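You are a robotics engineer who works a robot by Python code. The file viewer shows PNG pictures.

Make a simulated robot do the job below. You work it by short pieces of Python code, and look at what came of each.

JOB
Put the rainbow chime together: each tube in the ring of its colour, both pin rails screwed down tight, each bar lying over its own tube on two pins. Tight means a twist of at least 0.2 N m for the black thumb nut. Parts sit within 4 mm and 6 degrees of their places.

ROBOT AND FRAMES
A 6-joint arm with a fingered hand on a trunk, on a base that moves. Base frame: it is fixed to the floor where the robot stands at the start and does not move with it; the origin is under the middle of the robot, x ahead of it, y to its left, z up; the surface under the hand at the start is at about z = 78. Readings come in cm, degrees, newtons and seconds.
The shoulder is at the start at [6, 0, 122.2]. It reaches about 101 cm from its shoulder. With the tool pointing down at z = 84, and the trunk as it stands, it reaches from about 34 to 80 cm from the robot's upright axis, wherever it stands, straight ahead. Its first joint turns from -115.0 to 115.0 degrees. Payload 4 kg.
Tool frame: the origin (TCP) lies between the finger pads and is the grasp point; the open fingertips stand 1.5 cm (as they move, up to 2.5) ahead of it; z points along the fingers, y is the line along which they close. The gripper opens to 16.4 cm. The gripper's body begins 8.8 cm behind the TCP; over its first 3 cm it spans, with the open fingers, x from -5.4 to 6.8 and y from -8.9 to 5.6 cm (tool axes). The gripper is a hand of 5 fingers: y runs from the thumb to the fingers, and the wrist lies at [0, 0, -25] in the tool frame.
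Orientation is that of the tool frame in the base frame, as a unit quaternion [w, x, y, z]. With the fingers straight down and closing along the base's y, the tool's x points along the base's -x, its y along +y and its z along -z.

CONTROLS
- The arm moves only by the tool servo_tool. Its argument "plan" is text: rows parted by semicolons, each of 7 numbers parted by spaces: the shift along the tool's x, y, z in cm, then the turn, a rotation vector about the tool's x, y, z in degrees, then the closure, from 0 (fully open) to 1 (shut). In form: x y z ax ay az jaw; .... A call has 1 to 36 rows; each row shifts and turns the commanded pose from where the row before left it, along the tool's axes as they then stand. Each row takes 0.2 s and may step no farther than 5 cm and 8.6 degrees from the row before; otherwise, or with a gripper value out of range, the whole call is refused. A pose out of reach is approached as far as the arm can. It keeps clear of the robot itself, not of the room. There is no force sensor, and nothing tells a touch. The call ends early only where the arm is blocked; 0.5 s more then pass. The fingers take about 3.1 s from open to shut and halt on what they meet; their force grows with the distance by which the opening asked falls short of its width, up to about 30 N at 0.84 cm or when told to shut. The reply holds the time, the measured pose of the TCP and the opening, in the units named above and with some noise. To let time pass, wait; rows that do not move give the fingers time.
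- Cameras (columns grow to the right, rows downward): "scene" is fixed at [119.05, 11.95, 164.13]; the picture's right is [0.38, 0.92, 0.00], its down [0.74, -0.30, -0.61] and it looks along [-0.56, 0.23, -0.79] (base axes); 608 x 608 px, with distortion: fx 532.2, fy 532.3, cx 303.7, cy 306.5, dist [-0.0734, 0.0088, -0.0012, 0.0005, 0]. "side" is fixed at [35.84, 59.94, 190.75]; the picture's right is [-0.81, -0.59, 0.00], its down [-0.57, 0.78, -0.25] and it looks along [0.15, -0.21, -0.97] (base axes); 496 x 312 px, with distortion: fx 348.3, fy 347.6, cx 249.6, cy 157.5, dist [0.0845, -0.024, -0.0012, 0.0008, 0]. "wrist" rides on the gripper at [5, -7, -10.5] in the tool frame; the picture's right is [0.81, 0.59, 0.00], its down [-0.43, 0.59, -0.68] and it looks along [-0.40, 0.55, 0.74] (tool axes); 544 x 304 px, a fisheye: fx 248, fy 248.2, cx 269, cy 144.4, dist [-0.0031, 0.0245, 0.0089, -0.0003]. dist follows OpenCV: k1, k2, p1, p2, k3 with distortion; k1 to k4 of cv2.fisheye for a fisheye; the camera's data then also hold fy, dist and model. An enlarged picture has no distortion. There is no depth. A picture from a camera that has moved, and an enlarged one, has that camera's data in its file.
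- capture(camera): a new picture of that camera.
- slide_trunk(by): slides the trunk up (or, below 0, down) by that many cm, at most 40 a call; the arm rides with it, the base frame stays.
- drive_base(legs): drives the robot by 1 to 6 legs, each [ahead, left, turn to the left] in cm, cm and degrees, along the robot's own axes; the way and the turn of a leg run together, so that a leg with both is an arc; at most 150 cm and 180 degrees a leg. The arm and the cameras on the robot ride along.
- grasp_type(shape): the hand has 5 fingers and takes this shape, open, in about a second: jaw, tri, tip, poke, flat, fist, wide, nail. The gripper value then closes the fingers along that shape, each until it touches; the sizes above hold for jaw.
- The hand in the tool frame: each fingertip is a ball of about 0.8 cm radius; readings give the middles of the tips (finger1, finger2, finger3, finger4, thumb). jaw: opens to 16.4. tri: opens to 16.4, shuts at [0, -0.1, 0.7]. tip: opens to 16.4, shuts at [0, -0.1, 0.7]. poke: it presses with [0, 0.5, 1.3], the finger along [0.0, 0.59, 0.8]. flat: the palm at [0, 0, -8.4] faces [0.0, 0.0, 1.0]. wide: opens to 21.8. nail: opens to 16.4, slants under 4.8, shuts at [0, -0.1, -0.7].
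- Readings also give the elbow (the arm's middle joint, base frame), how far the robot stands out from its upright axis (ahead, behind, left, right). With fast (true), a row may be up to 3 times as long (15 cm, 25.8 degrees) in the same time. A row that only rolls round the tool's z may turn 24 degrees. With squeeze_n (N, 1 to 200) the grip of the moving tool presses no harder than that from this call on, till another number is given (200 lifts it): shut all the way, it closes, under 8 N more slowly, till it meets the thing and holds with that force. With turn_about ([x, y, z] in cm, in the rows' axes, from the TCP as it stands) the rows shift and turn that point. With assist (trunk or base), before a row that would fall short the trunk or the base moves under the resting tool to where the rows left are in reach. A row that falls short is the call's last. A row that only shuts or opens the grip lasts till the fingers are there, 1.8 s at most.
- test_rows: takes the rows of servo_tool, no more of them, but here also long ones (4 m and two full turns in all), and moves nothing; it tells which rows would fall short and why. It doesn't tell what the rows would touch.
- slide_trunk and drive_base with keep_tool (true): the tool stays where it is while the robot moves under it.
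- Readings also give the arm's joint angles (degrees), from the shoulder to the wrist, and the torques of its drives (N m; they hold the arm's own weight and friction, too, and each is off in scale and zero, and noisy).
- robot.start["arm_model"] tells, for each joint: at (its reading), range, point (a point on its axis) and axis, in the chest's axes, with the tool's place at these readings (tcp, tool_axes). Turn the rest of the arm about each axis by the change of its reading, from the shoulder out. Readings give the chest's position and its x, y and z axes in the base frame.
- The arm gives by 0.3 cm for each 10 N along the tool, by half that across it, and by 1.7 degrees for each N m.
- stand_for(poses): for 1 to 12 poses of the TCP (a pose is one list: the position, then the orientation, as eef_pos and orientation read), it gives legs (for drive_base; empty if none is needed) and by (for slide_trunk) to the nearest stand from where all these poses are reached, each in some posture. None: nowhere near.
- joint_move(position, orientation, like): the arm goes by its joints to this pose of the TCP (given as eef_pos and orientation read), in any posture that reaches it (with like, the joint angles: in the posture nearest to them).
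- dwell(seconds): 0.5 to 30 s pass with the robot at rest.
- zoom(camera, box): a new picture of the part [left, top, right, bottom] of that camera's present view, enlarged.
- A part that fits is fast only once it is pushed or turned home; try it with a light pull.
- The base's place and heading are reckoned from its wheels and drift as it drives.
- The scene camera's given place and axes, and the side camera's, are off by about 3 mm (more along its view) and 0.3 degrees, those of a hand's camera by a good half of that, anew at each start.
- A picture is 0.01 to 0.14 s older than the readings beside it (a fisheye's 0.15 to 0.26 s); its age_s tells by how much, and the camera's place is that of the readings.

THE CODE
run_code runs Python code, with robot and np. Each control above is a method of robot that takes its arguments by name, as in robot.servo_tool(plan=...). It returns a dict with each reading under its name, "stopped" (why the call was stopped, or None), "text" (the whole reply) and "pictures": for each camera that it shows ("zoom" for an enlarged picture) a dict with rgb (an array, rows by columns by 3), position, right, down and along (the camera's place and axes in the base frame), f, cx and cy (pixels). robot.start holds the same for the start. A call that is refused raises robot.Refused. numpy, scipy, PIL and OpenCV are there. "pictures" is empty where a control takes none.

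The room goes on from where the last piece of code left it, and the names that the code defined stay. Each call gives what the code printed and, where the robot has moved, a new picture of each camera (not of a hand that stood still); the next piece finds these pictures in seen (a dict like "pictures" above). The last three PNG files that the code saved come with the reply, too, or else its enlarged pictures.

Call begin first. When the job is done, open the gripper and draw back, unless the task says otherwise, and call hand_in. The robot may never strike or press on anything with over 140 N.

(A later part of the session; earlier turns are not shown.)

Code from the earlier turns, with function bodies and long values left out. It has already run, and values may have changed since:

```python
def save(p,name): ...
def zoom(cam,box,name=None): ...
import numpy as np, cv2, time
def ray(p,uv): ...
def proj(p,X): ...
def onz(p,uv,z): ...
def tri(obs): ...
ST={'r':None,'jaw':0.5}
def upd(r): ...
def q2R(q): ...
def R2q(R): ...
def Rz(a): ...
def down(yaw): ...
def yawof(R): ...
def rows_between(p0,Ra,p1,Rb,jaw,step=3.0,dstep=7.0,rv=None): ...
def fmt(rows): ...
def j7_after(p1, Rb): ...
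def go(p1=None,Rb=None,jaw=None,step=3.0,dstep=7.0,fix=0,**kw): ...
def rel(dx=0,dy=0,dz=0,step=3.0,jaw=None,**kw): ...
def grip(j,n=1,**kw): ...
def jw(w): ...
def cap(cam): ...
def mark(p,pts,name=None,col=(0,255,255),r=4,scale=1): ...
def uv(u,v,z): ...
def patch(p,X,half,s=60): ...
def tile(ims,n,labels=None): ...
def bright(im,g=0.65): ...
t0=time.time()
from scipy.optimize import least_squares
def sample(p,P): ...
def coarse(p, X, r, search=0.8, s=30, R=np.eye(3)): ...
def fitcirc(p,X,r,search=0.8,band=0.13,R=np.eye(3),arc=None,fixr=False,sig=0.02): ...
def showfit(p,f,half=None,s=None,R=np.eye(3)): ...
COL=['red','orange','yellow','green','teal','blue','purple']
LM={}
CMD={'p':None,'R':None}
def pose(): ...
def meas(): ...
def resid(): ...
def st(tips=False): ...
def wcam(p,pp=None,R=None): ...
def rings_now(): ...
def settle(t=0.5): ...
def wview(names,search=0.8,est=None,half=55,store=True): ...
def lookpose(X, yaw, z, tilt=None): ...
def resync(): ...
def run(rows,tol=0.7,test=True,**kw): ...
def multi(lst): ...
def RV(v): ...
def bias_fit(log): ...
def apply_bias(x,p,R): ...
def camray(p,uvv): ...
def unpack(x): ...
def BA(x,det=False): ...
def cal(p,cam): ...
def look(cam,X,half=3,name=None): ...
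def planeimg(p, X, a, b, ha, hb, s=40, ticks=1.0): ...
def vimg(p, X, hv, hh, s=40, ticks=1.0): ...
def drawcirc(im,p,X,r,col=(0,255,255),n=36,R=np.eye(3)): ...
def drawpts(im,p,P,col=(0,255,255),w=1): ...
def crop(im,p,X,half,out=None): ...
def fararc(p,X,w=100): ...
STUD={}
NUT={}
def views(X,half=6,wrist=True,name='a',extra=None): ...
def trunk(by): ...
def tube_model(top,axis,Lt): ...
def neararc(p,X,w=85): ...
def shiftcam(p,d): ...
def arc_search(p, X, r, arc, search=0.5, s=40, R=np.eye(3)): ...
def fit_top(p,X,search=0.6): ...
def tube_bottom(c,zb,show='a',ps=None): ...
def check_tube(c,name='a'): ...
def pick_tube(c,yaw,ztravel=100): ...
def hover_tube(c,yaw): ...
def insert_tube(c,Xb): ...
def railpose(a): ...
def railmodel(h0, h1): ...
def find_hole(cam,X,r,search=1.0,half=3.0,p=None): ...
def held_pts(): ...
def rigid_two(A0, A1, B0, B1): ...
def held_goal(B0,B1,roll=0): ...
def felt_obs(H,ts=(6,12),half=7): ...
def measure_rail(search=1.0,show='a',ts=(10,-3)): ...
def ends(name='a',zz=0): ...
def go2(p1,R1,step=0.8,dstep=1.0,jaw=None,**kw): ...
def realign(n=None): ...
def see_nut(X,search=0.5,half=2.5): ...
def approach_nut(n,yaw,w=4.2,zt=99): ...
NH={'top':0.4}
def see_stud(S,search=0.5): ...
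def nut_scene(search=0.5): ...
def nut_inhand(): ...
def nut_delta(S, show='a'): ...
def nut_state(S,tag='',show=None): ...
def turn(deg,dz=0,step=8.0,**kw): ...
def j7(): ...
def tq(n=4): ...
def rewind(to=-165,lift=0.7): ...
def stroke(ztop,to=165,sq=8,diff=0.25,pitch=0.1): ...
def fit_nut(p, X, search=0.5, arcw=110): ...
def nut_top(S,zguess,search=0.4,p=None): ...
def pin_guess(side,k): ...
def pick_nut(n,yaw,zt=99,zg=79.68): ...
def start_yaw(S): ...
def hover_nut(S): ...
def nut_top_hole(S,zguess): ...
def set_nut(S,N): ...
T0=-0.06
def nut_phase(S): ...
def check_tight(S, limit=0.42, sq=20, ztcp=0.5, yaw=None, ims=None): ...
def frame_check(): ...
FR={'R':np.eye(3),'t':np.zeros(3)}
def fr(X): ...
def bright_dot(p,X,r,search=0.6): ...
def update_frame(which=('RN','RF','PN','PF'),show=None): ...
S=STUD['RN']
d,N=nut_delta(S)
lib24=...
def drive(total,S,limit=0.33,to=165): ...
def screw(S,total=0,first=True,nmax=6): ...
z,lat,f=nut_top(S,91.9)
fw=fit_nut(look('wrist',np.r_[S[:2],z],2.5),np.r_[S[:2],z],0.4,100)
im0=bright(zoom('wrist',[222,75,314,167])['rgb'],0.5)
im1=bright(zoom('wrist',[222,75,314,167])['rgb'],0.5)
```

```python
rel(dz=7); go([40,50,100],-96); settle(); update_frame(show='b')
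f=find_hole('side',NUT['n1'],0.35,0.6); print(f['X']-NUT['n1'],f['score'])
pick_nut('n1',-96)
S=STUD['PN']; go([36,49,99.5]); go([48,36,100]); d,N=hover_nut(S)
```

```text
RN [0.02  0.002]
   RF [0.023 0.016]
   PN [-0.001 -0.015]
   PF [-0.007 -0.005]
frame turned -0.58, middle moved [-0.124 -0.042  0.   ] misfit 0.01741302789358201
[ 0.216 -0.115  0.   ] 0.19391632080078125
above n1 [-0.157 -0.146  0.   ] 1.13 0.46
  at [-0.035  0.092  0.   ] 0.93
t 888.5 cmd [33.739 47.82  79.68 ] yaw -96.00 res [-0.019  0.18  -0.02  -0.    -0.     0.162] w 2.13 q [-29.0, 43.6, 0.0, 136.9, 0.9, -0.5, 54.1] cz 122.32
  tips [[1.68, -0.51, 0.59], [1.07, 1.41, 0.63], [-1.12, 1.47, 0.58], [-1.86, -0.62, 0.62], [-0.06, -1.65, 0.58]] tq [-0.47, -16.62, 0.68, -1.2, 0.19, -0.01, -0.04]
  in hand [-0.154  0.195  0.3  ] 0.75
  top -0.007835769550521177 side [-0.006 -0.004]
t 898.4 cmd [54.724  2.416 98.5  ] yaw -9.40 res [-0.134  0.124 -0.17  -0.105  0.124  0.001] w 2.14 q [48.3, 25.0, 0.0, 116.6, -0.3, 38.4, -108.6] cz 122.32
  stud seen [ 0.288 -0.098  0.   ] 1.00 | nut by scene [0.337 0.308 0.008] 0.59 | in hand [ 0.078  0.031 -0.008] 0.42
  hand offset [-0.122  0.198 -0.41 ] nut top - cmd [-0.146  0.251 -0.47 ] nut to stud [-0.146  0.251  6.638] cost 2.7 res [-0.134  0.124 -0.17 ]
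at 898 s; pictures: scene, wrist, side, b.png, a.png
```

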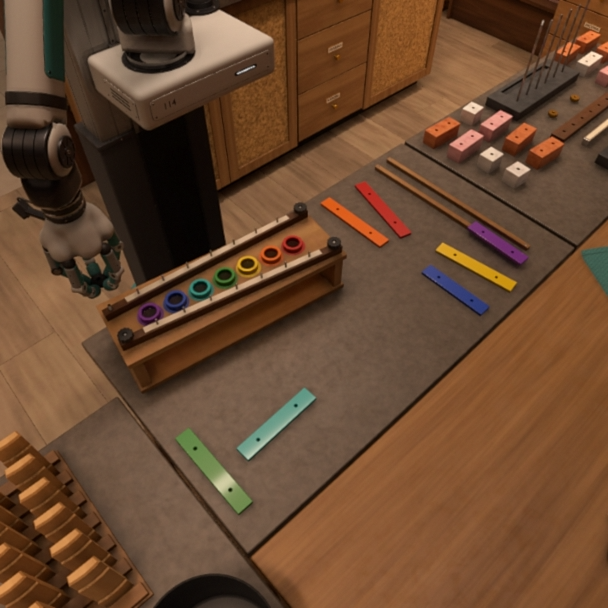

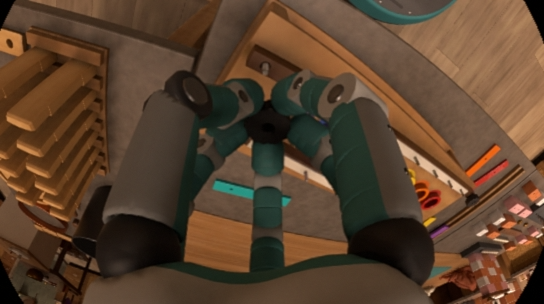

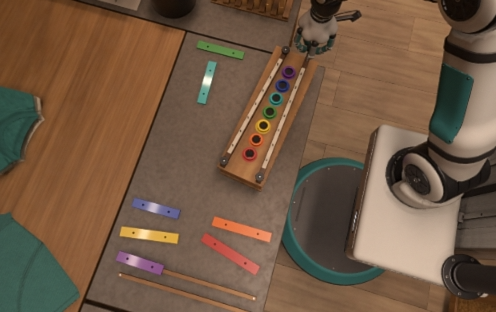

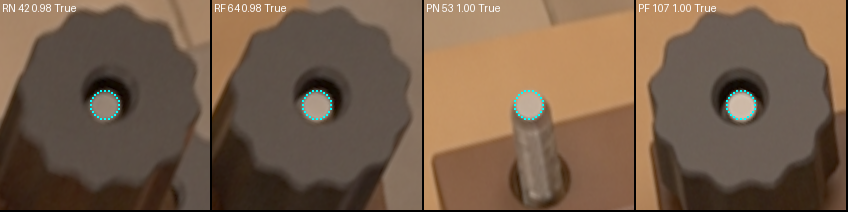

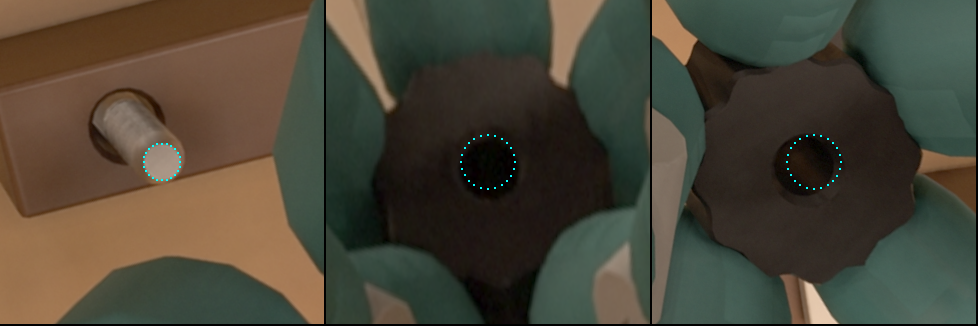

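```python
NH['top']=0.1
Ns=[]
for dz_,dy_ in ((-0.6,0),(0.3,-72),(-0.2,72)):
    go(CMD['p']+[0,0,dz_],yawof(CMD['R'])+dy_); settle(1.0); d,N=nut_delta(S); Ns.append(N-CMD['p'])
print(np.array(Ns))
```

```text
stud seen [ 0.251 -0.186  0.   ] 0.96 | nut by scene [ 0.132  0.337 -0.1  ] 0.64 | in hand [0.031 0.086 0.1  ] 0.44
  hand offset [-0.122  0.259 -0.306] nut top - cmd [-0.148  0.309 -0.375] nut to stud [-0.148  0.308  6.132] cost 2.0 res [-0.034  0.174 -0.16 ]
  stud seen [ 0.108 -0.308  0.   ] 1.00 | nut by scene [ 0.153  0.212 -0.1  ] 0.61 | in hand [-0.497 -0.219  0.1  ] 0.21
  hand offset [ 0.117  0.353 -0.509] nut top - cmd [-0.152  0.07  -0.38 ] nut to stud [-0.152  0.07   6.429] cost 39.9 res [-0.154  0.134 -0.091]
  stud seen [ 0.108 -0.203  0.   ] 0.96 | nut by scene [ 0.182  0.326 -0.1  ] 0.62 | in hand [0.032 0.101 0.1  ] 0.41
  hand offset [-0.002  0.256 -0.256] nut top - cmd [-0.035  0.309 -0.31 ] nut to stud [-0.035  0.308  6.298] cost 2.0 res [ 0.056  0.114 -0.11 ]
[[-0.148  0.309 -0.375]
 [-0.152  0.07  -0.38 ]
 [-0.035  0.309 -0.31 ]]
at 907 s; pictures: scene, wrist, side, a.png
```

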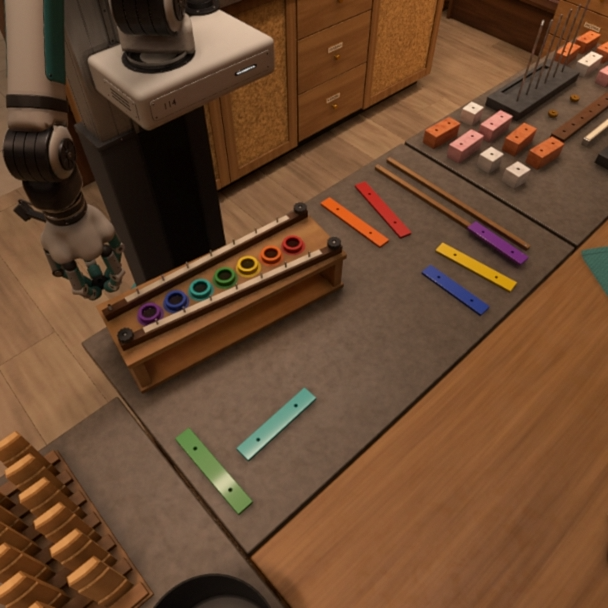

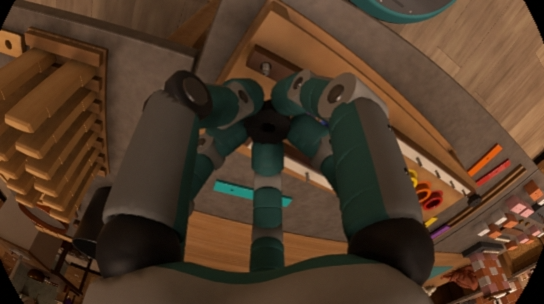

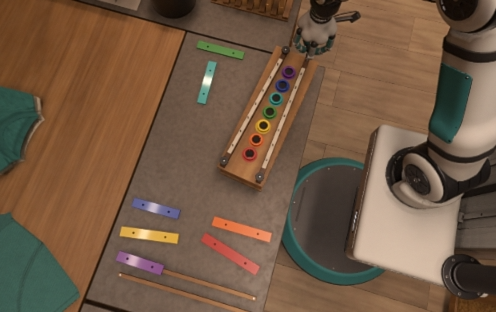

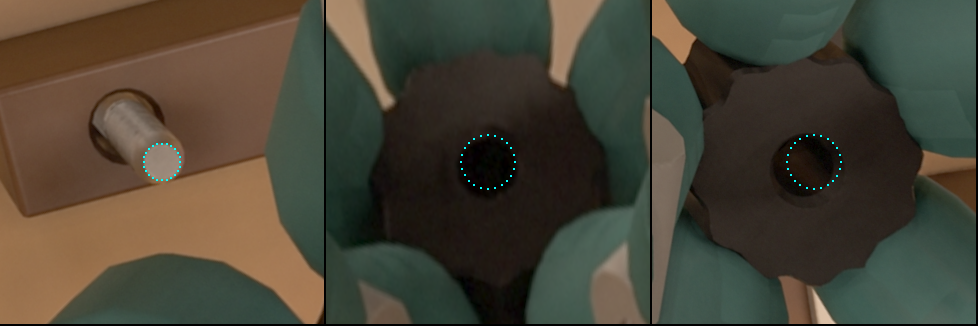

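```python
NH['top']=0.33; N=CMD['p']+[-0.08,0.3,-0.33]
z=set_nut(S,N); st(True)
save(bright(zoom('wrist',[222,75,314,167])['rgb'],0.5),'b.png')
```

```text
off [-0.052 -0.055] 0.67
  on: top 92.49 expected 92.38 lat 0.12 [-0.2, -18.45, 0.52, -6.14, 0.2, -0.18, -0.02]
Traceback (most recent call last):
  File "code86", line 3, in <module>
    z=set_nut(S,N); st(True)
RuntimeError: did not slide on
at 911 s; pictures: scene, wrist, side, a.png
```

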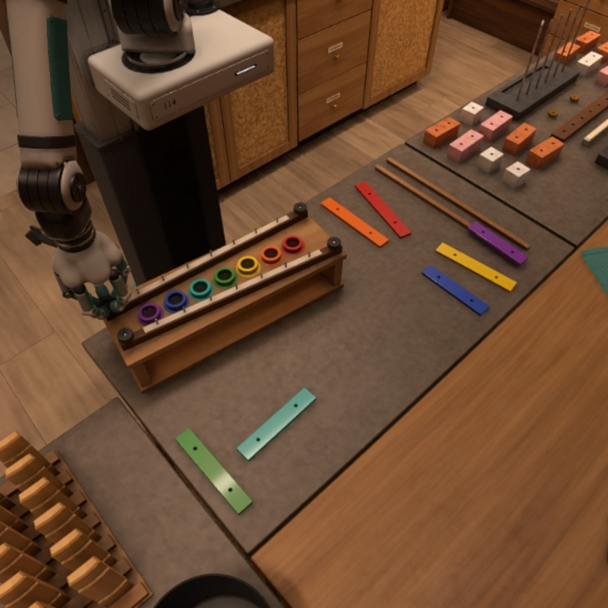

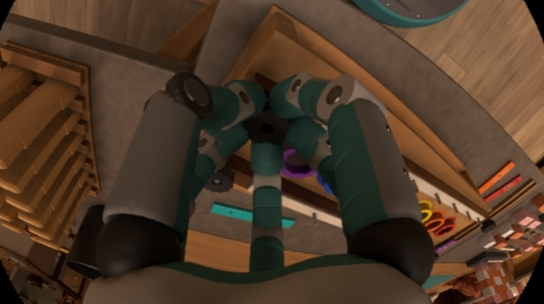

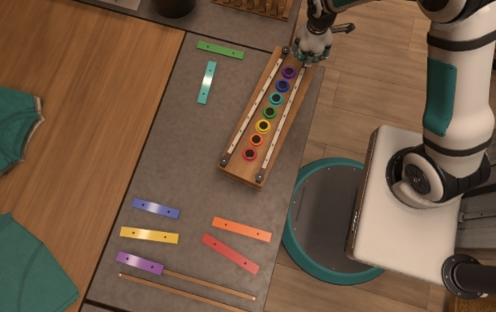

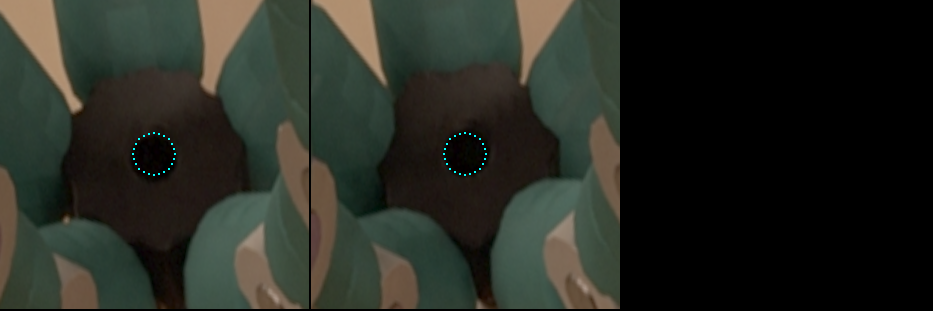

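```python
ims=[]
for k in range(4):
    rel(0,0.01,-0.14); t=tq(2); z,lat,f=nut_top_hole(S,CMD['p'][2]-0.3)
    print('cmd %.2f top %.2f lat %.2f sc %.2f res z %.2f'%(CMD['p'][2],z,lat,f['score'],resid()[2]),t)
    ims.append(bright(zoom('wrist',[222,75,314,167])['rgb'],0.5)[::2,::2]); ims.append(showfit(f['p'],f,2,68))
    if CMD['p'][2]-z<0.08: break
save(tile(ims,4),'a.png')
```

```text
cmd 92.57 top 92.45 lat 0.12 sc 0.62 res z 0.18 [ -0.41  -17.525   0.805  -6.3     0.235  -0.53   -0.055]
cmd 92.43 top 92.29 lat 0.03 sc 0.60 res z -0.03 [ -0.26  -19.195   0.435  -6.61    0.155  -0.22   -0.08 ]
cmd 92.29 top 92.06 lat 0.01 sc 0.59 res z -0.01 [ -0.305 -18.985   0.225  -6.23    0.195  -0.12   -0.07 ]
cmd 92.15 top 91.92 lat 0.07 sc 0.61 res z -0.17 [  0.115 -19.6     0.35   -7.555   0.045  -0.695  -0.075]
at 917 s; pictures: scene, wrist, side, a.png
```

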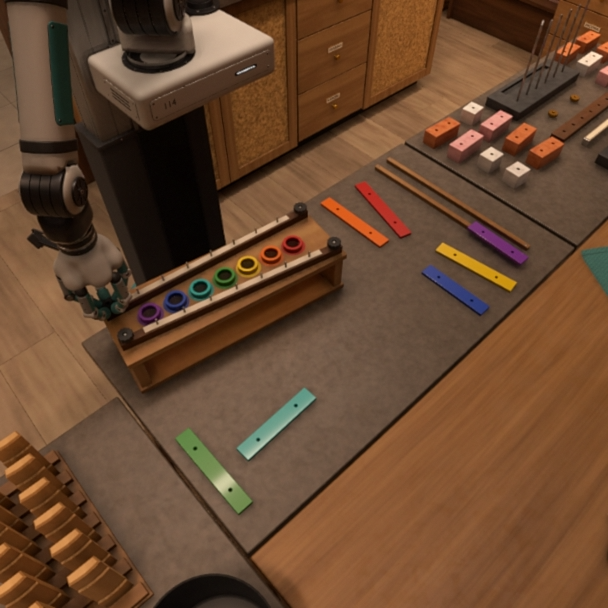

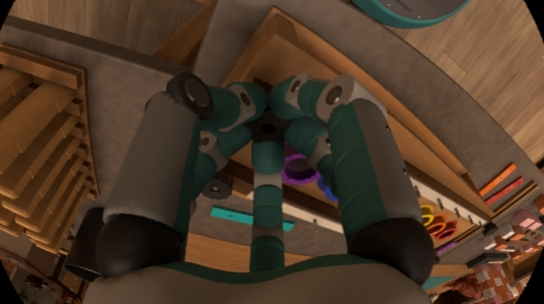

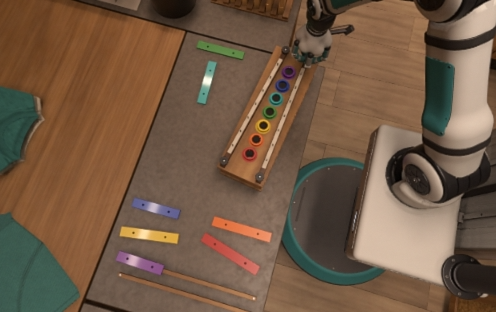

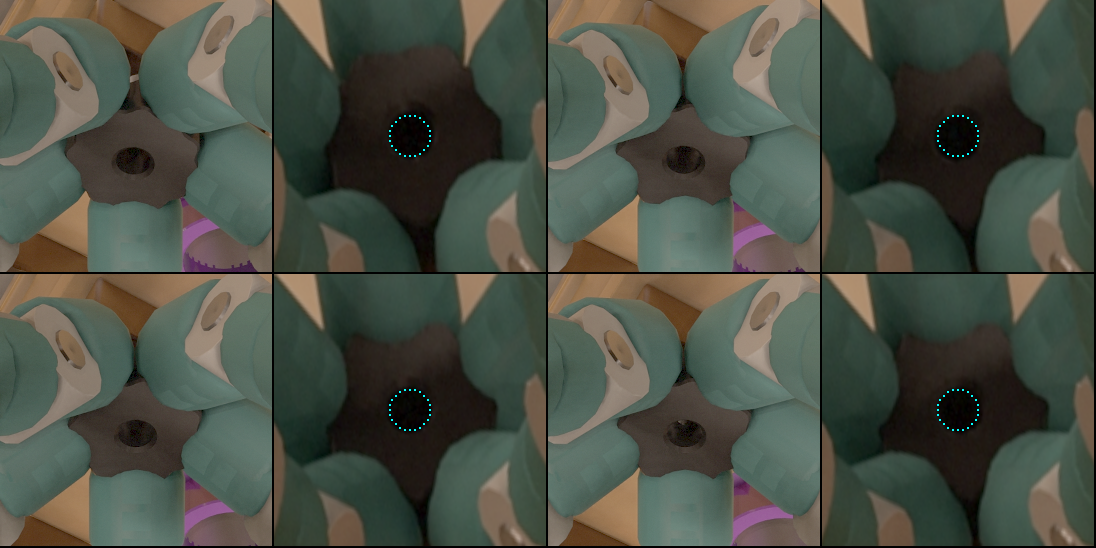

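```python
rel(dz=-0.08); grip(jw(3.7)); settle(); st(True)
z,lat,f=nut_top(S,91.85); print('top',z-S[2],lat,f['inl'])
offs=[]
for dy_ in (0,-144,72):
    if dy_: rel(dz=0.3) if dy_==-144 else None; turn(-dy_,step=22); settle()
    X=np.r_[S[:2],z]; fw=fit_nut(look('wrist',X,2.5),X,0.5,100); r_=ray(fw['p'],fw['uv']); offs.append((fw['p'],fw['uv'])); print(fw['X']-CMD['p'],fw['inl'])
Xw,res=tri(offs); print('nut as the hand sees it',Xw,Xw-CMD['p'],'true',X,res)
save(bright(zoom('wrist',[222,75,314,167])['rgb'],0.5),'a.png')
```

```text
t 919.4 cmd [54.826  2.178 92.072] yaw -9.40 res [ 0.064  0.092 -0.092 -0.105  0.124 -0.351] w 3.66 q [48.5, 33.4, 0.0, 115.4, -0.1, 31.1, -108.7] cz 122.32
  tips [[2.5, -0.77, 0.53], [1.54, 2.18, 0.69], [-1.46, 2.12, 0.6], [-2.49, -0.79, 0.57], [0.01, -2.63, 0.67]] tq [-0.14, -19.27, 0.6, -6.19, 0.15, -0.07, -0.04]
top 0.4022271807310318 0.011295564969670949 0.675
[ 0.046  0.191 -0.278] 0.73125
[-0.152  0.006 -0.578] 0.91875
[ 0.044  0.036 -0.578] 0.93125
nut as the hand sees it [54.736  2.285 91.973] [-0.09   0.106 -0.399] true [54.724  2.416 91.795] [0.037 0.047 0.011]
at 924 s; pictures: scene, wrist, side, a.png
```

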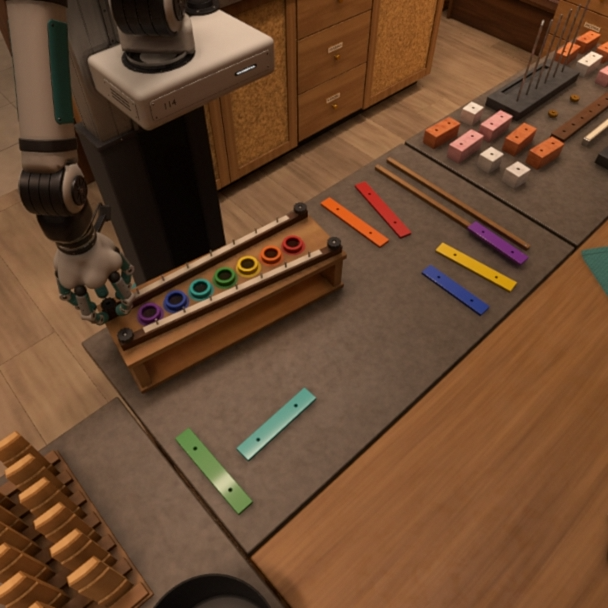

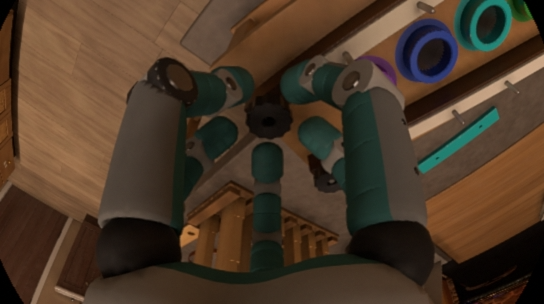

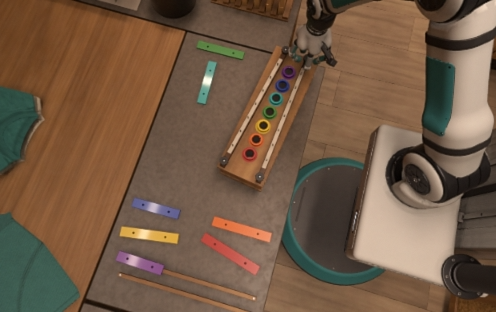

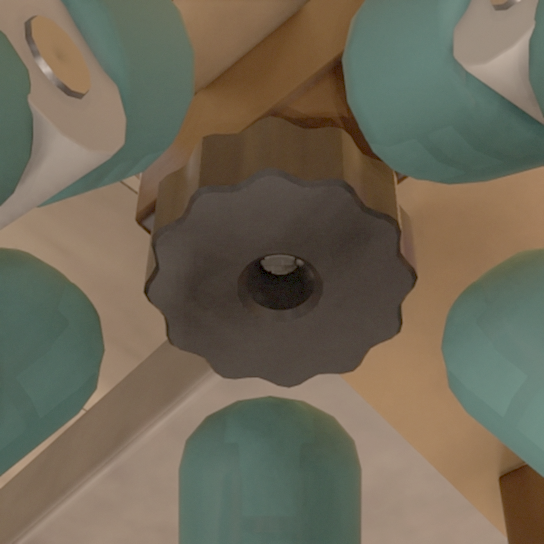

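```python
go2([54.745,2.275,CMD['p'][2]],CMD['R']); NH['dz']=0.04
tot=screw(S,first=False); st(True)
im0=bright(zoom('wrist',[222,75,314,167])['rgb'],0.5)
grip(jw(3.7)); rel(dz=1.0); settle()
im1=bright(zoom('wrist',[222,75,314,167])['rgb'],0.5); save(tile([im0,im1],2),'a.png')
```

```text
torques [ 0.04  0.   -0.1  -0.02 -0.04  0.   -0.06  0.05] other [-0.45, -19.48, 0.3, -7.48, 0.23, -0.53]
  stroke 0 total 330 z 92.10
   torques [-0.03  0.09  0.03  0.08 -0.04  0.01 -0.03  0.03] other [-0.24, -18.68, 0.71, -6.33, 0.35, 0.09]
  stroke 1 total 660 z 92.00
   torques [ 0.05 -0.05 -0.02 -0.04  0.07 -0.02 -0.09  0.07  0.01  0.04  0.05 -0.05] other [-1.25, -18.76, 0.47, -6.48, 0.27, 0.1]
  stroke 2 total 989 z 91.89
   slipped; torques [-0.04  0.07  0.09  0.04 -0.01  0.04  0.03  0.03  0.05  0.04  0.1   0.19  0.24  0.23  0.2   0.22  0.29  0.29  0.27  0.31  0.24  0.25  0.23  0.09]
  stroke 3 total 1218 z 91.87
   torques [0.03 0.26 0.29 0.29 0.33 0.35]
  stroke 4 total 1256 z 91.82
t 1036.1 cmd [54.745  2.275 91.822] yaw 7.49 res [-0.105  0.395 -0.062  0.214  0.244  0.766] w 2.31 q [48.4, 33.5, 0.0, 115.9, 0.1, 30.8, -126.5] cz 122.31
  tips [[1.68, -0.66, 0.5], [0.87, 1.0, 0.6], [-0.78, 1.09, 0.5], [-1.61, -0.2, 0.65], [-0.08, -1.91, 0.49]] tq [1.86, -19.76, 0.26, -7.3, 0.1, -0.67, 0.31]
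at 1039 s; pictures: scene, wrist, side, a.png
```

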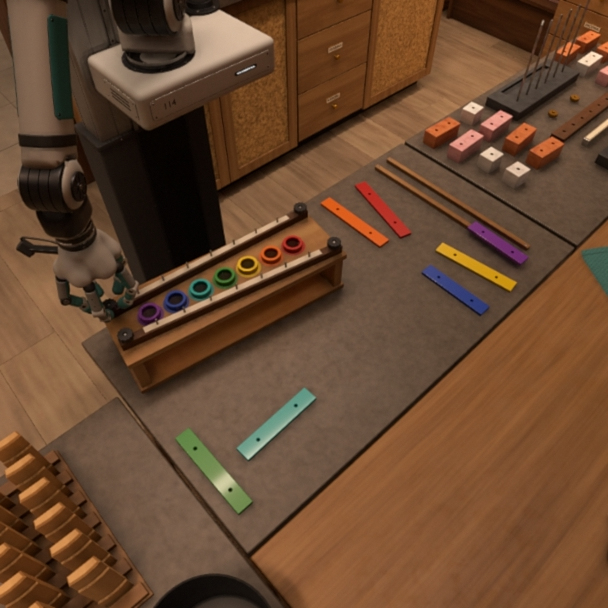

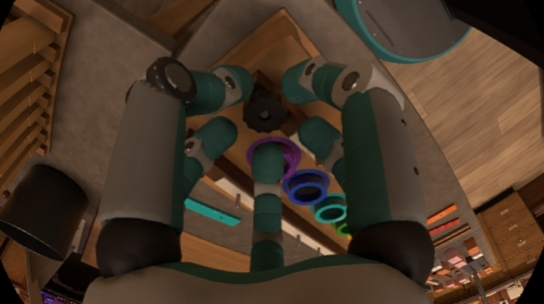

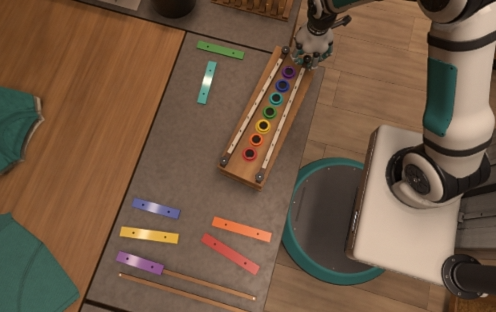

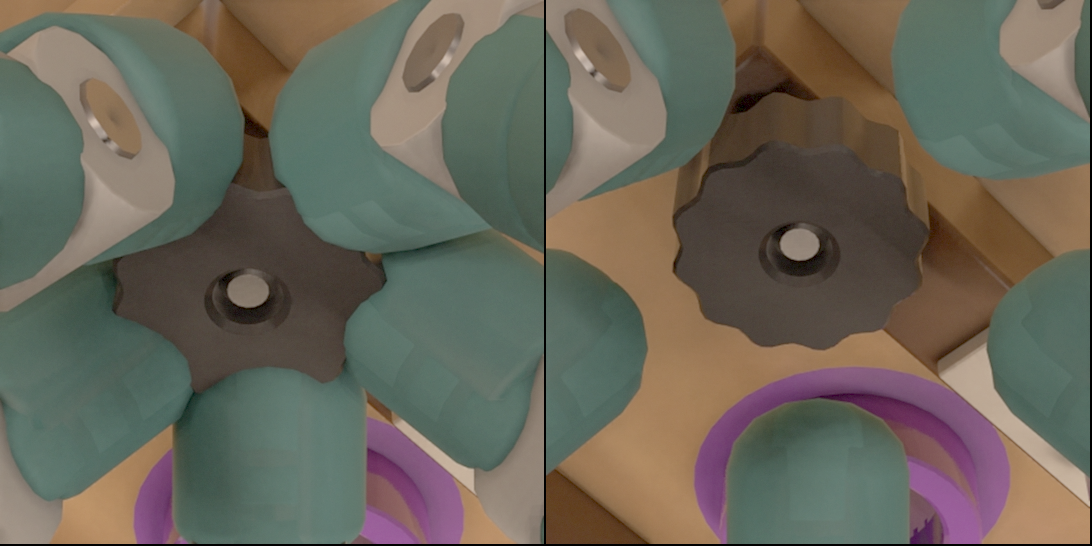

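```python
rel(dz=8); go([42,-2,108],-60); settle(); update_frame(show=None)
for c in STUD:
    z,lat,f=nut_top(STUD[c],STUD[c][2]+0.12); print(c,'nut top over stud top %.3f lat %.2f inl %.2f'%(z-STUD[c][2],lat,f['inl']))
def pin_guess(side,k):
    a,b=STUD['R'+side],STUD['P'+side]; d=(a-b)/np.linalg.norm(a-b); X=(a+b)/2+d*(15-5*k); X[2]+=0.45; return X
PIN={}; ims=[]; labs=[]
for side in 'NF':
    for k in range(7):
        X=pin_guess(side,k); o=[]
        for cam in ('scene','side'):
            p=look(cam,X,2); Xd,sc=bright_dot(p,X,0.08,0.25); o.append((p,proj(p,Xd))); ims.append(planeimg(p,Xd,[1,0,0],[0,1,0],0.6,0.6,80,1)); labs.append('%s%d %.0f'%(side,k,sc))
        P,res=tri(o); PIN[side,k]=P; print(side,k,P-X,res[0].round(3))
save(tile(ims,14,labs),'a.png')
ims=[]
for c in COL:
    h0,h1=LM['bar_%s0'%c][0],LM['bar_%s1'%c][0]; d=(h1-h0)/np.linalg.norm(h1-h0); n=np.array([d[1],-d[0],0]); X=(h0+h1)/2+[0,0,.04]
    ims.append(planeimg(look('side',X,18),X,n,d,2.5,11,30)); ims.append(planeimg(look('scene',X,11),X,n,d,2.5,11,30))
save(tile(ims,2),'b.png')
```

```text
RN [ 0.005 -0.003]
   RF [0.008 0.013]
   PN [-0.007 -0.016]
   PF [0.003 0.001]
frame turned -0.59, middle moved [-0.123 -0.044  0.   ] misfit 0.014855371588485156
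RN nut top over stud top 0.131 lat 0.01 inl 0.86
RF nut top over stud top 0.135 lat 0.00 inl 0.86
PN nut top over stud top 0.118 lat 0.01 inl 0.86
PF nut top over stud top 0.100 lat 0.00 inl 0.86
N 0 [-0.049 -0.059 -0.022] 0.004
N 1 [-0.049 -0.04  -0.022] 0.004
N 2 [-0.032 -0.041 -0.008] 0.009
N 3 [-0.028 -0.023 -0.022] 0.005
N 4 [-0.013 -0.014 -0.016] 0.017
N 5 [-0.011 -0.003 -0.008] 0.009
N 6 [-0.012  0.004 -0.015] 0.017
F 0 [0.01 0.03 0.  ] 0.0
F 1 [ 0.013  0.04  -0.022] 0.004
F 2 [0.03 0.05 0.  ] 0.0
F 3 [ 0.034  0.057 -0.023] 0.005
F 4 [ 0.035  0.068 -0.015] 0.004
F 5 [ 0.049  0.078 -0.008] 0.009
F 6 [ 0.055  0.086 -0.015] 0.004
at 1043 s; pictures: scene, wrist, side, a.png, b.png
```

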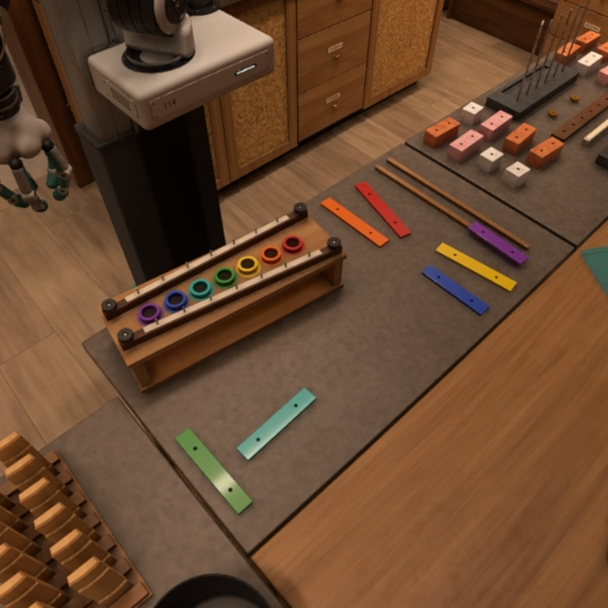

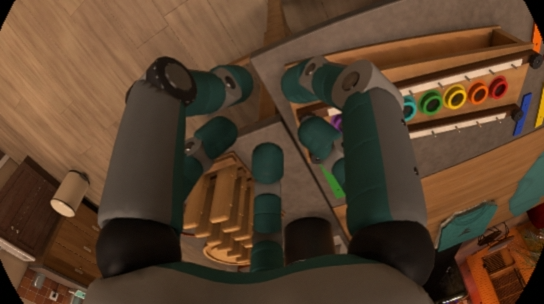

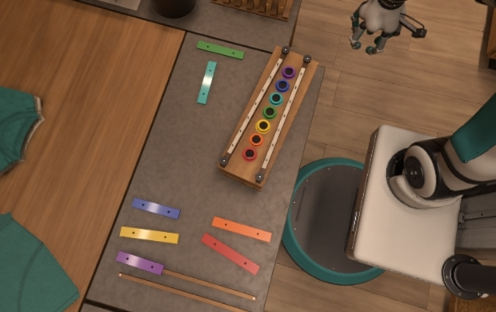

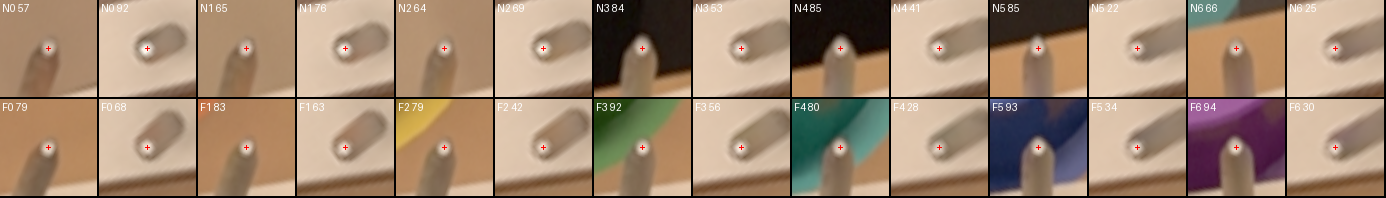

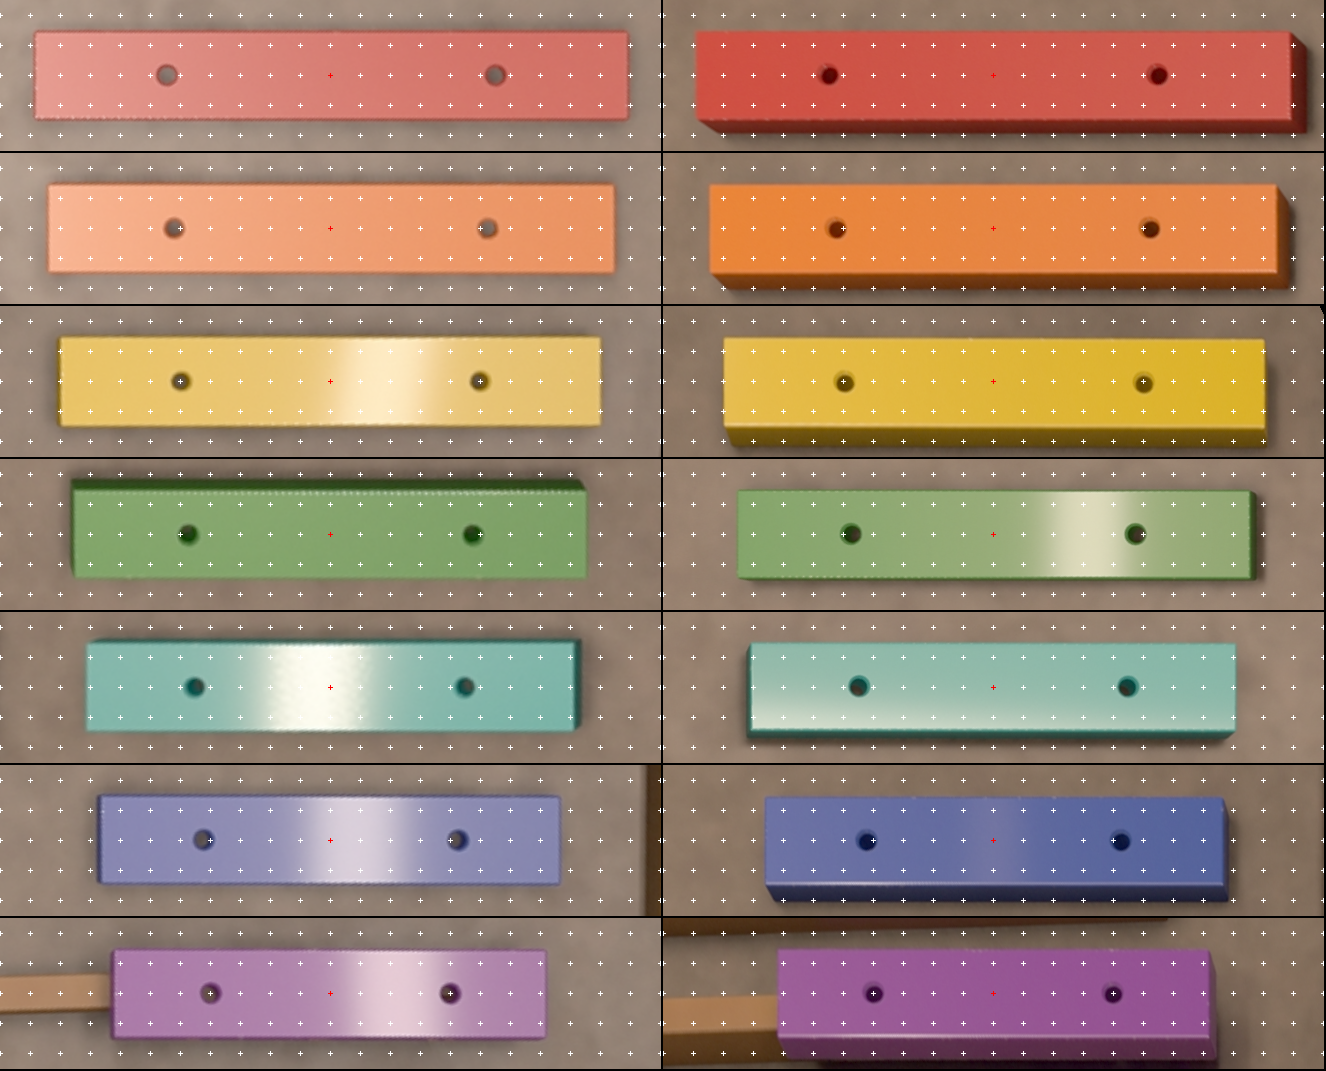

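```python
for k,c in enumerate(COL):
    print(c,'pins %.3f holes %.3f'%(np.linalg.norm(PIN['N',k]-PIN['F',k]),np.linalg.norm(LM['bar_%s0'%c][0]-LM['bar_%s1'%c][0])))
PIN_REF={k:FR['R'].T@(v-FR['t']) for k,v in PIN.items()}
lib25=r'''
def barpose(c):
    h0,h1=LM['bar_%s0'%c][0],LM['bar_%s1'%c][0]; d=h1-h0
    return (h0+h1)/2,np.degrees(np.arctan2(d[1],d[0])),np.linalg.norm(d)
def barmodel(h0,h1,up=np.array([0,0,1.])):
    L=np.linalg.norm(h0-h1); d=(h0-h1)/L; n=np.cross(d,up); n/=np.linalg.norm(n); c=(h0+h1)/2+0.04*up; hl=L/0.552/2
    def ex(im,p):
        t=np.arange(-hl,hl,0.25)[:,None]
        for s in (-1,1): drawpts(im,p,c+t*d+s*1.5*n); drawpts(im,p,c+s*hl*d+np.arange(-1.5,1.5,.25)[:,None]*n)
        for h in (h0,h1): drawcirc(im,p,h+0.04*up,0.36,(255,255,255),20)
    return ex
def bar_there(c):
    out=[]
    for i in '01':
        X=LM['bar_%s%s'%(c,i)][0]; f=find_hole('scene',X,0.28,0.6); out.append(f['X']-X); 
        if f['score']<0.15 or np.linalg.norm(f['X']-X)>0.25: print('bar',c,i,'?',f['X']-X,f['score']); 
    return np.array(out)
'''
open('lib25.py','w').write(lib25); exec(lib25)
upd(robot.grasp_type(shape='tip')); ST['jaw']=0
go([50,30,108],-100,jaw=jw(4.6)); print(bar_there('red'))
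C,az_,Lh=barpose('red'); yaw=az_-180; R=down(yaw); P=C+R@np.array([0,0.28,0])
go([P[0],P[1],100],yaw); go([P[0],P[1],83],step=2); settle(); st(True)
ex=barmodel(LM['bar_red0'][0],LM['bar_red1'][0])
ps=views(C,9,extra=ex)
```

```text
red pins 11.049 holes 10.973
orange pins 10.551 holes 10.459
yellow pins 10.054 holes 9.954
green pins 9.552 holes 9.472
teal pins 9.040 holes 8.980
blue pins 8.552 holes 8.478
purple pins 8.059 holes 7.990
[[0.002 0.013 0.   ]
 [0.009 0.004 0.   ]]
t 1053.1 cmd [39.173 64.54  83.   ] yaw -174.75 res [ 0.197  0.28   0.05  -0.109 -0.12  -0.32 ] w 4.53 q [-37.1, 46.4, 0.0, 110.8, -0.2, 22.7, 142.4] cz 122.43
  tips [[11.25, -3.63, -0.96], [1.78, 2.49, 0.72], [-1.77, 2.48, 0.67], [-11.23, -3.56, -1.05], [-0.01, -3.17, 0.7]] tq [-0.25, -21.51, 0.4, -4.71, 0.18, -0.15, -0.01]
at 1053 s; pictures: scene, wrist, side, a.png
```

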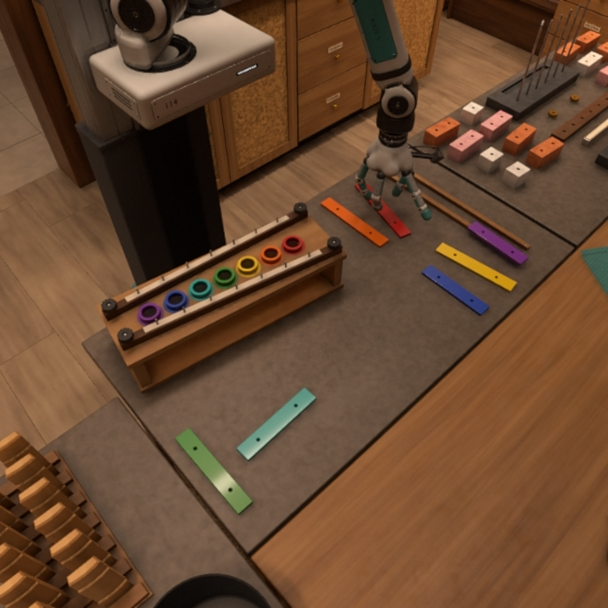

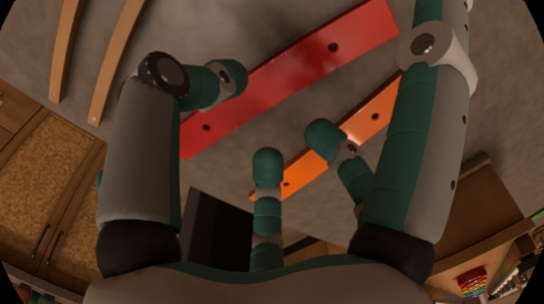

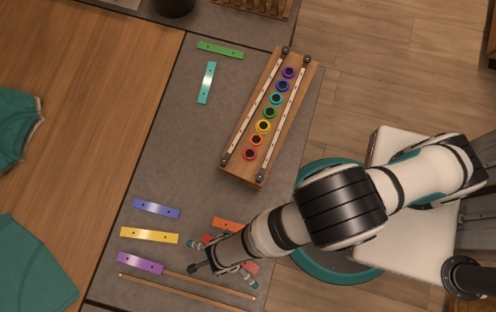

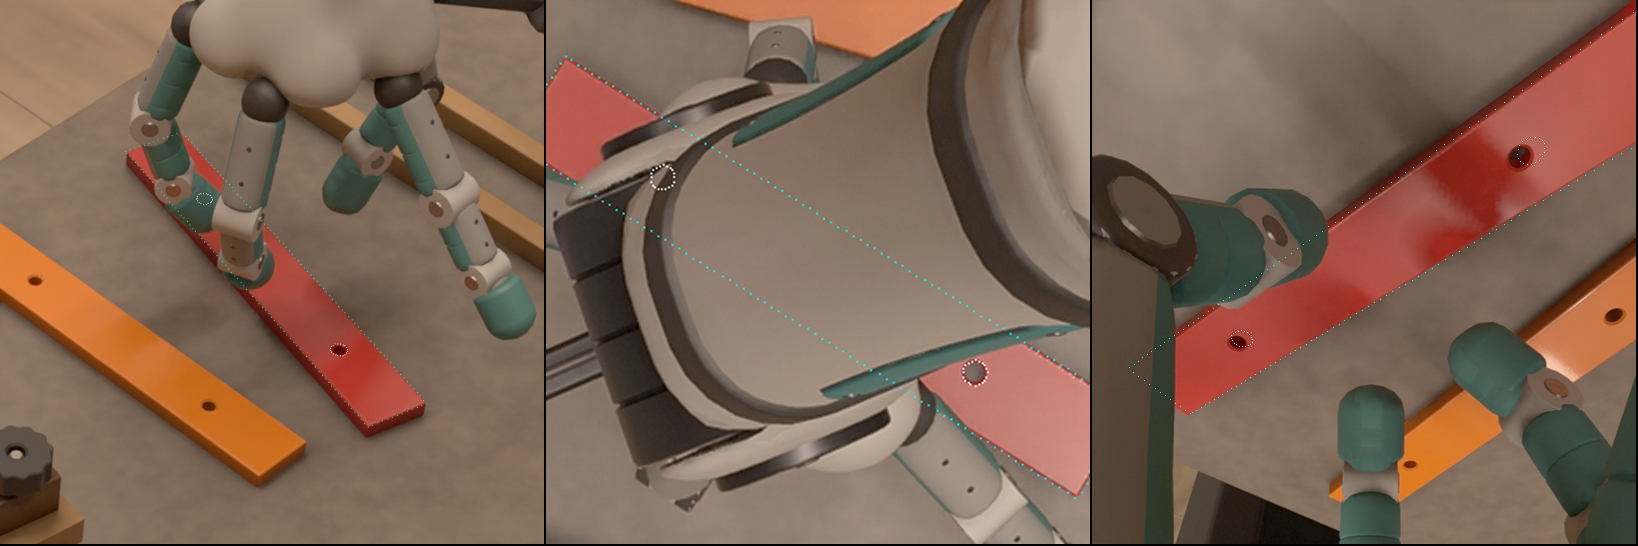

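```python
lib26=r'''
def bar_hole(cam,X,search=0.6,p=None):
    if p is None: p=look(cam,X,2.2)
    f=find_hole(cam,X,0.29,search,p=p)
    return f
def hand_offset(Hs,show=None,search=0.7):
    # the hand's true place against the commanded one, from known holes
    fs=[bar_hole('wrist',h,search) for h in Hs]; p0=CMD['p']
    good=[(h,f) for h,f in zip(Hs,fs) if f['score']>0.12]
    def res(x):
        out=[]
        for h,f in good:
            Rr=Rz(x[3]); out+=list(np.cross(h-(p0+x[:3]+Rr@(f['p']['position']-p0)),Rr@ray(f['p'],f['uv']))/0.04)
        return out+list(x[:2]/0.4)+[x[2]/0.15,x[3]/0.4]
    s=least_squares(res,np.zeros(4)); print('  hand offset',s.x,'scores',[round(f['score'],2) for f in fs],'cost %.1f'%s.cost,'res',resid())
    if show: save(tile([showfit(f['p'],f,1.2,120) for f in fs],2),show+'.png')
    return s.x,len(good)
'''
open('lib26.py','w').write(lib26); exec(lib26)
Hs=[LM['bar_red0'][0],LM['bar_red1'][0]]
x,ng=hand_offset(Hs,'b')
go([P[0]-x[0],P[1]-x[1],80.0],yaw-x[3],step=0.8); settle(); print(tq(3),resid())
for k in range(6):
    rel(dz=-0.13); t=tq(3); print('%.2f'%CMD['p'][2],'res %.2f'%resid()[2],t,np.array(ST['r']['fingertips'])[:,2])
    if k==0: t0=t
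    if t[1]-t0[1]>1.2: break
ps=views(C,5,extra=ex)
```

```text
hand offset [ 0.306  0.076  0.064 -0.193] scores [0.83, 0.99] cost 0.6 res [ 0.197  0.28   0.05  -0.109 -0.12  -0.32 ]
[ -0.07  -21.327   0.393  -4.7     0.197  -0.06   -0.05 ] [ 0.253  0.146 -0.12   0.005 -0.114 -0.056]
79.87 res -0.06 [ -0.38  -21.443   0.673  -4.457   0.183  -0.09   -0.07 ] [-0.96  0.72  0.67 -1.05  0.7 ]
79.74 res -0.12 [ -0.317 -21.377   0.533  -4.52    0.193  -0.097  -0.067] [-0.96  0.72  0.67 -1.05  0.7 ]
79.61 res 0.07 [ -0.183 -21.097   0.523  -4.603   0.147  -0.043  -0.04 ] [-0.96  0.75  0.67 -1.05  0.7 ]
79.48 res 0.20 [ -0.377 -19.783   0.61   -4.277   0.24   -0.09   -0.07 ] [-1.03  0.75  0.62 -1.05  0.7 ]
at 1064 s; pictures: scene, wrist, side, b.png, a.png
```

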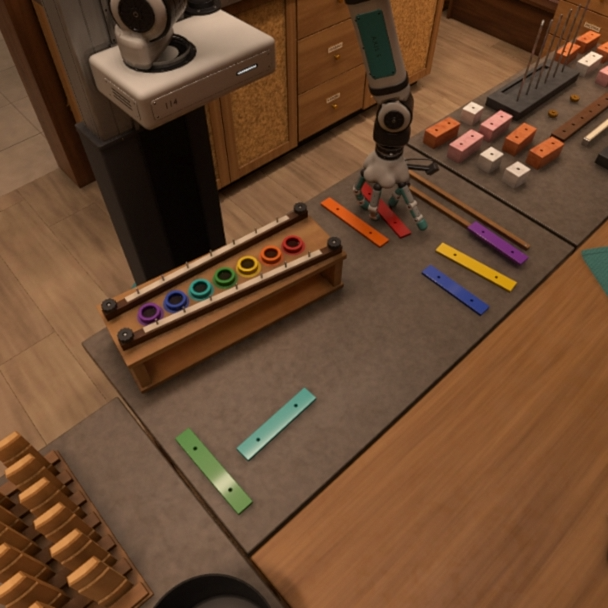

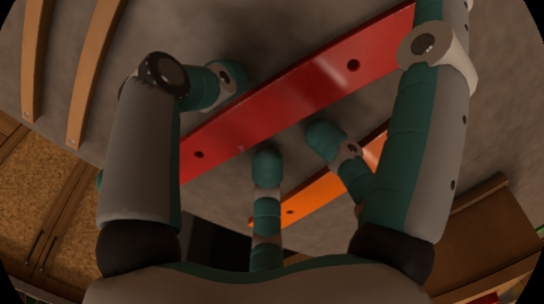

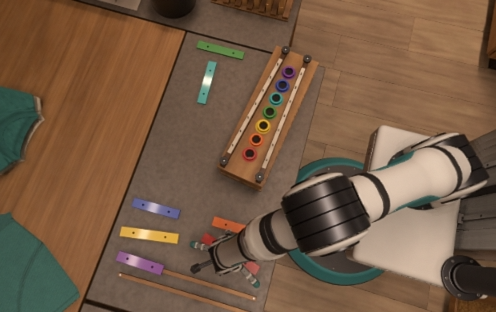

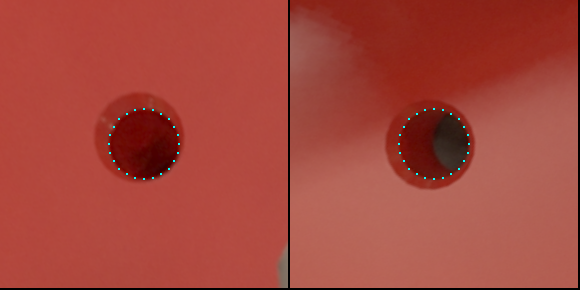

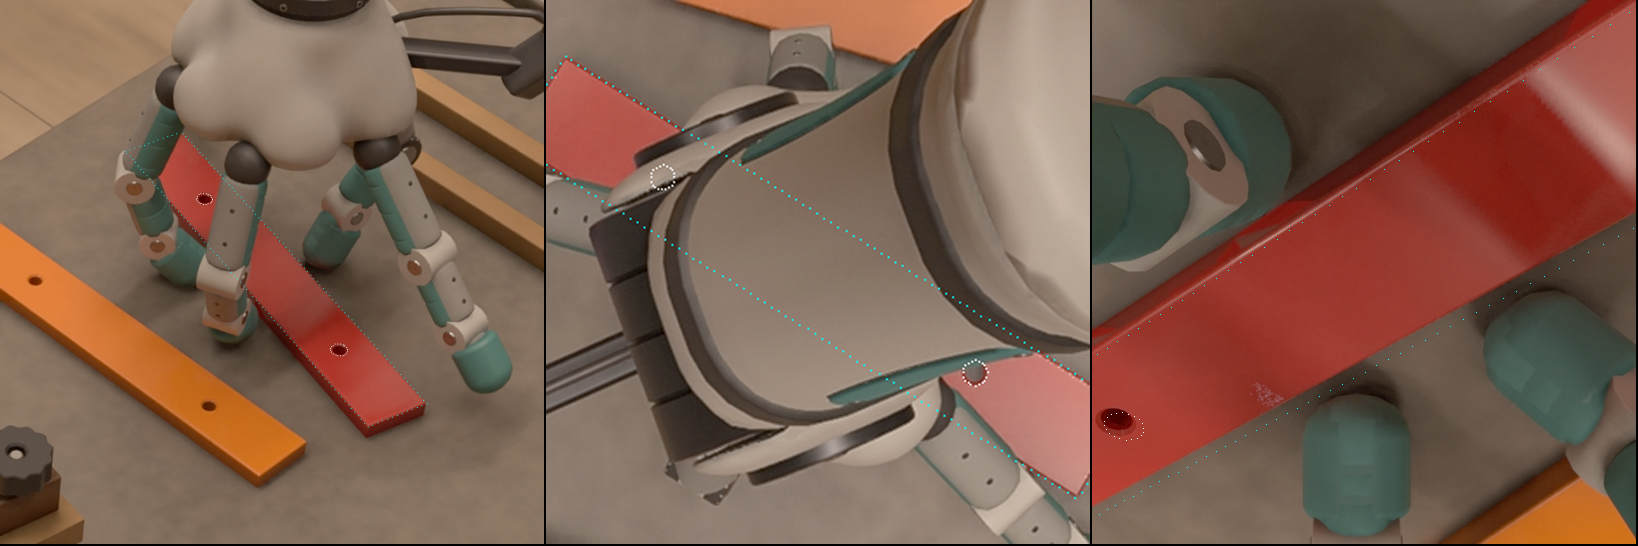

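```python
rel(dz=0.03); grip(1.0,2,squeeze_n=12); settle(); st(True)
ps=views(C,6,extra=ex,name='a')
rel(dz=1.2,step=0.4); settle(1.0); st(True)
ex2=barmodel(LM['bar_red0'][0]+[0,0,1.2],LM['bar_red1'][0]+[0,0,1.2])
ps=views(C+[0,0,1.2],7,extra=ex2,name='b')
```

```text
t 1066.3 cmd [38.867 64.464 79.51 ] yaw -174.56 res [ 0.223  0.296 -0.02   0.005 -0.114  0.059] w 3.15 q [-37.4, 51.2, 0.0, 109.2, -0.2, 19.5, 142.2] cz 122.42
  tips [[10.77, -3.63, -0.74], [1.26, 1.76, 0.62], [-1.25, 1.74, 0.59], [-10.85, -3.43, -0.66], [0.0, -2.35, 0.61]] tq [0.51, -20.08, 0.46, -3.38, 0.21, 0.08, -0.1]
t 1068.7 cmd [38.867 64.464 80.71 ] yaw -174.56 res [ 0.163  0.266 -0.06  -0.109 -0.12  -0.056] w 2.85 q [-37.5, 49.5, 0.0, 109.9, -0.3, 20.5, 142.3] cz 122.43
  tips [[8.83, -2.94, 0.46], [0.76, 1.36, 0.44], [-0.87, 1.44, 0.37], [-8.99, -2.99, 0.5], [0.08, -1.82, 0.47]] tq [-0.32, -21.61, 0.3, -4.45, 0.19, -0.13, -0.04]
at 1069 s; pictures: scene, wrist, side, a.png, b.png
```

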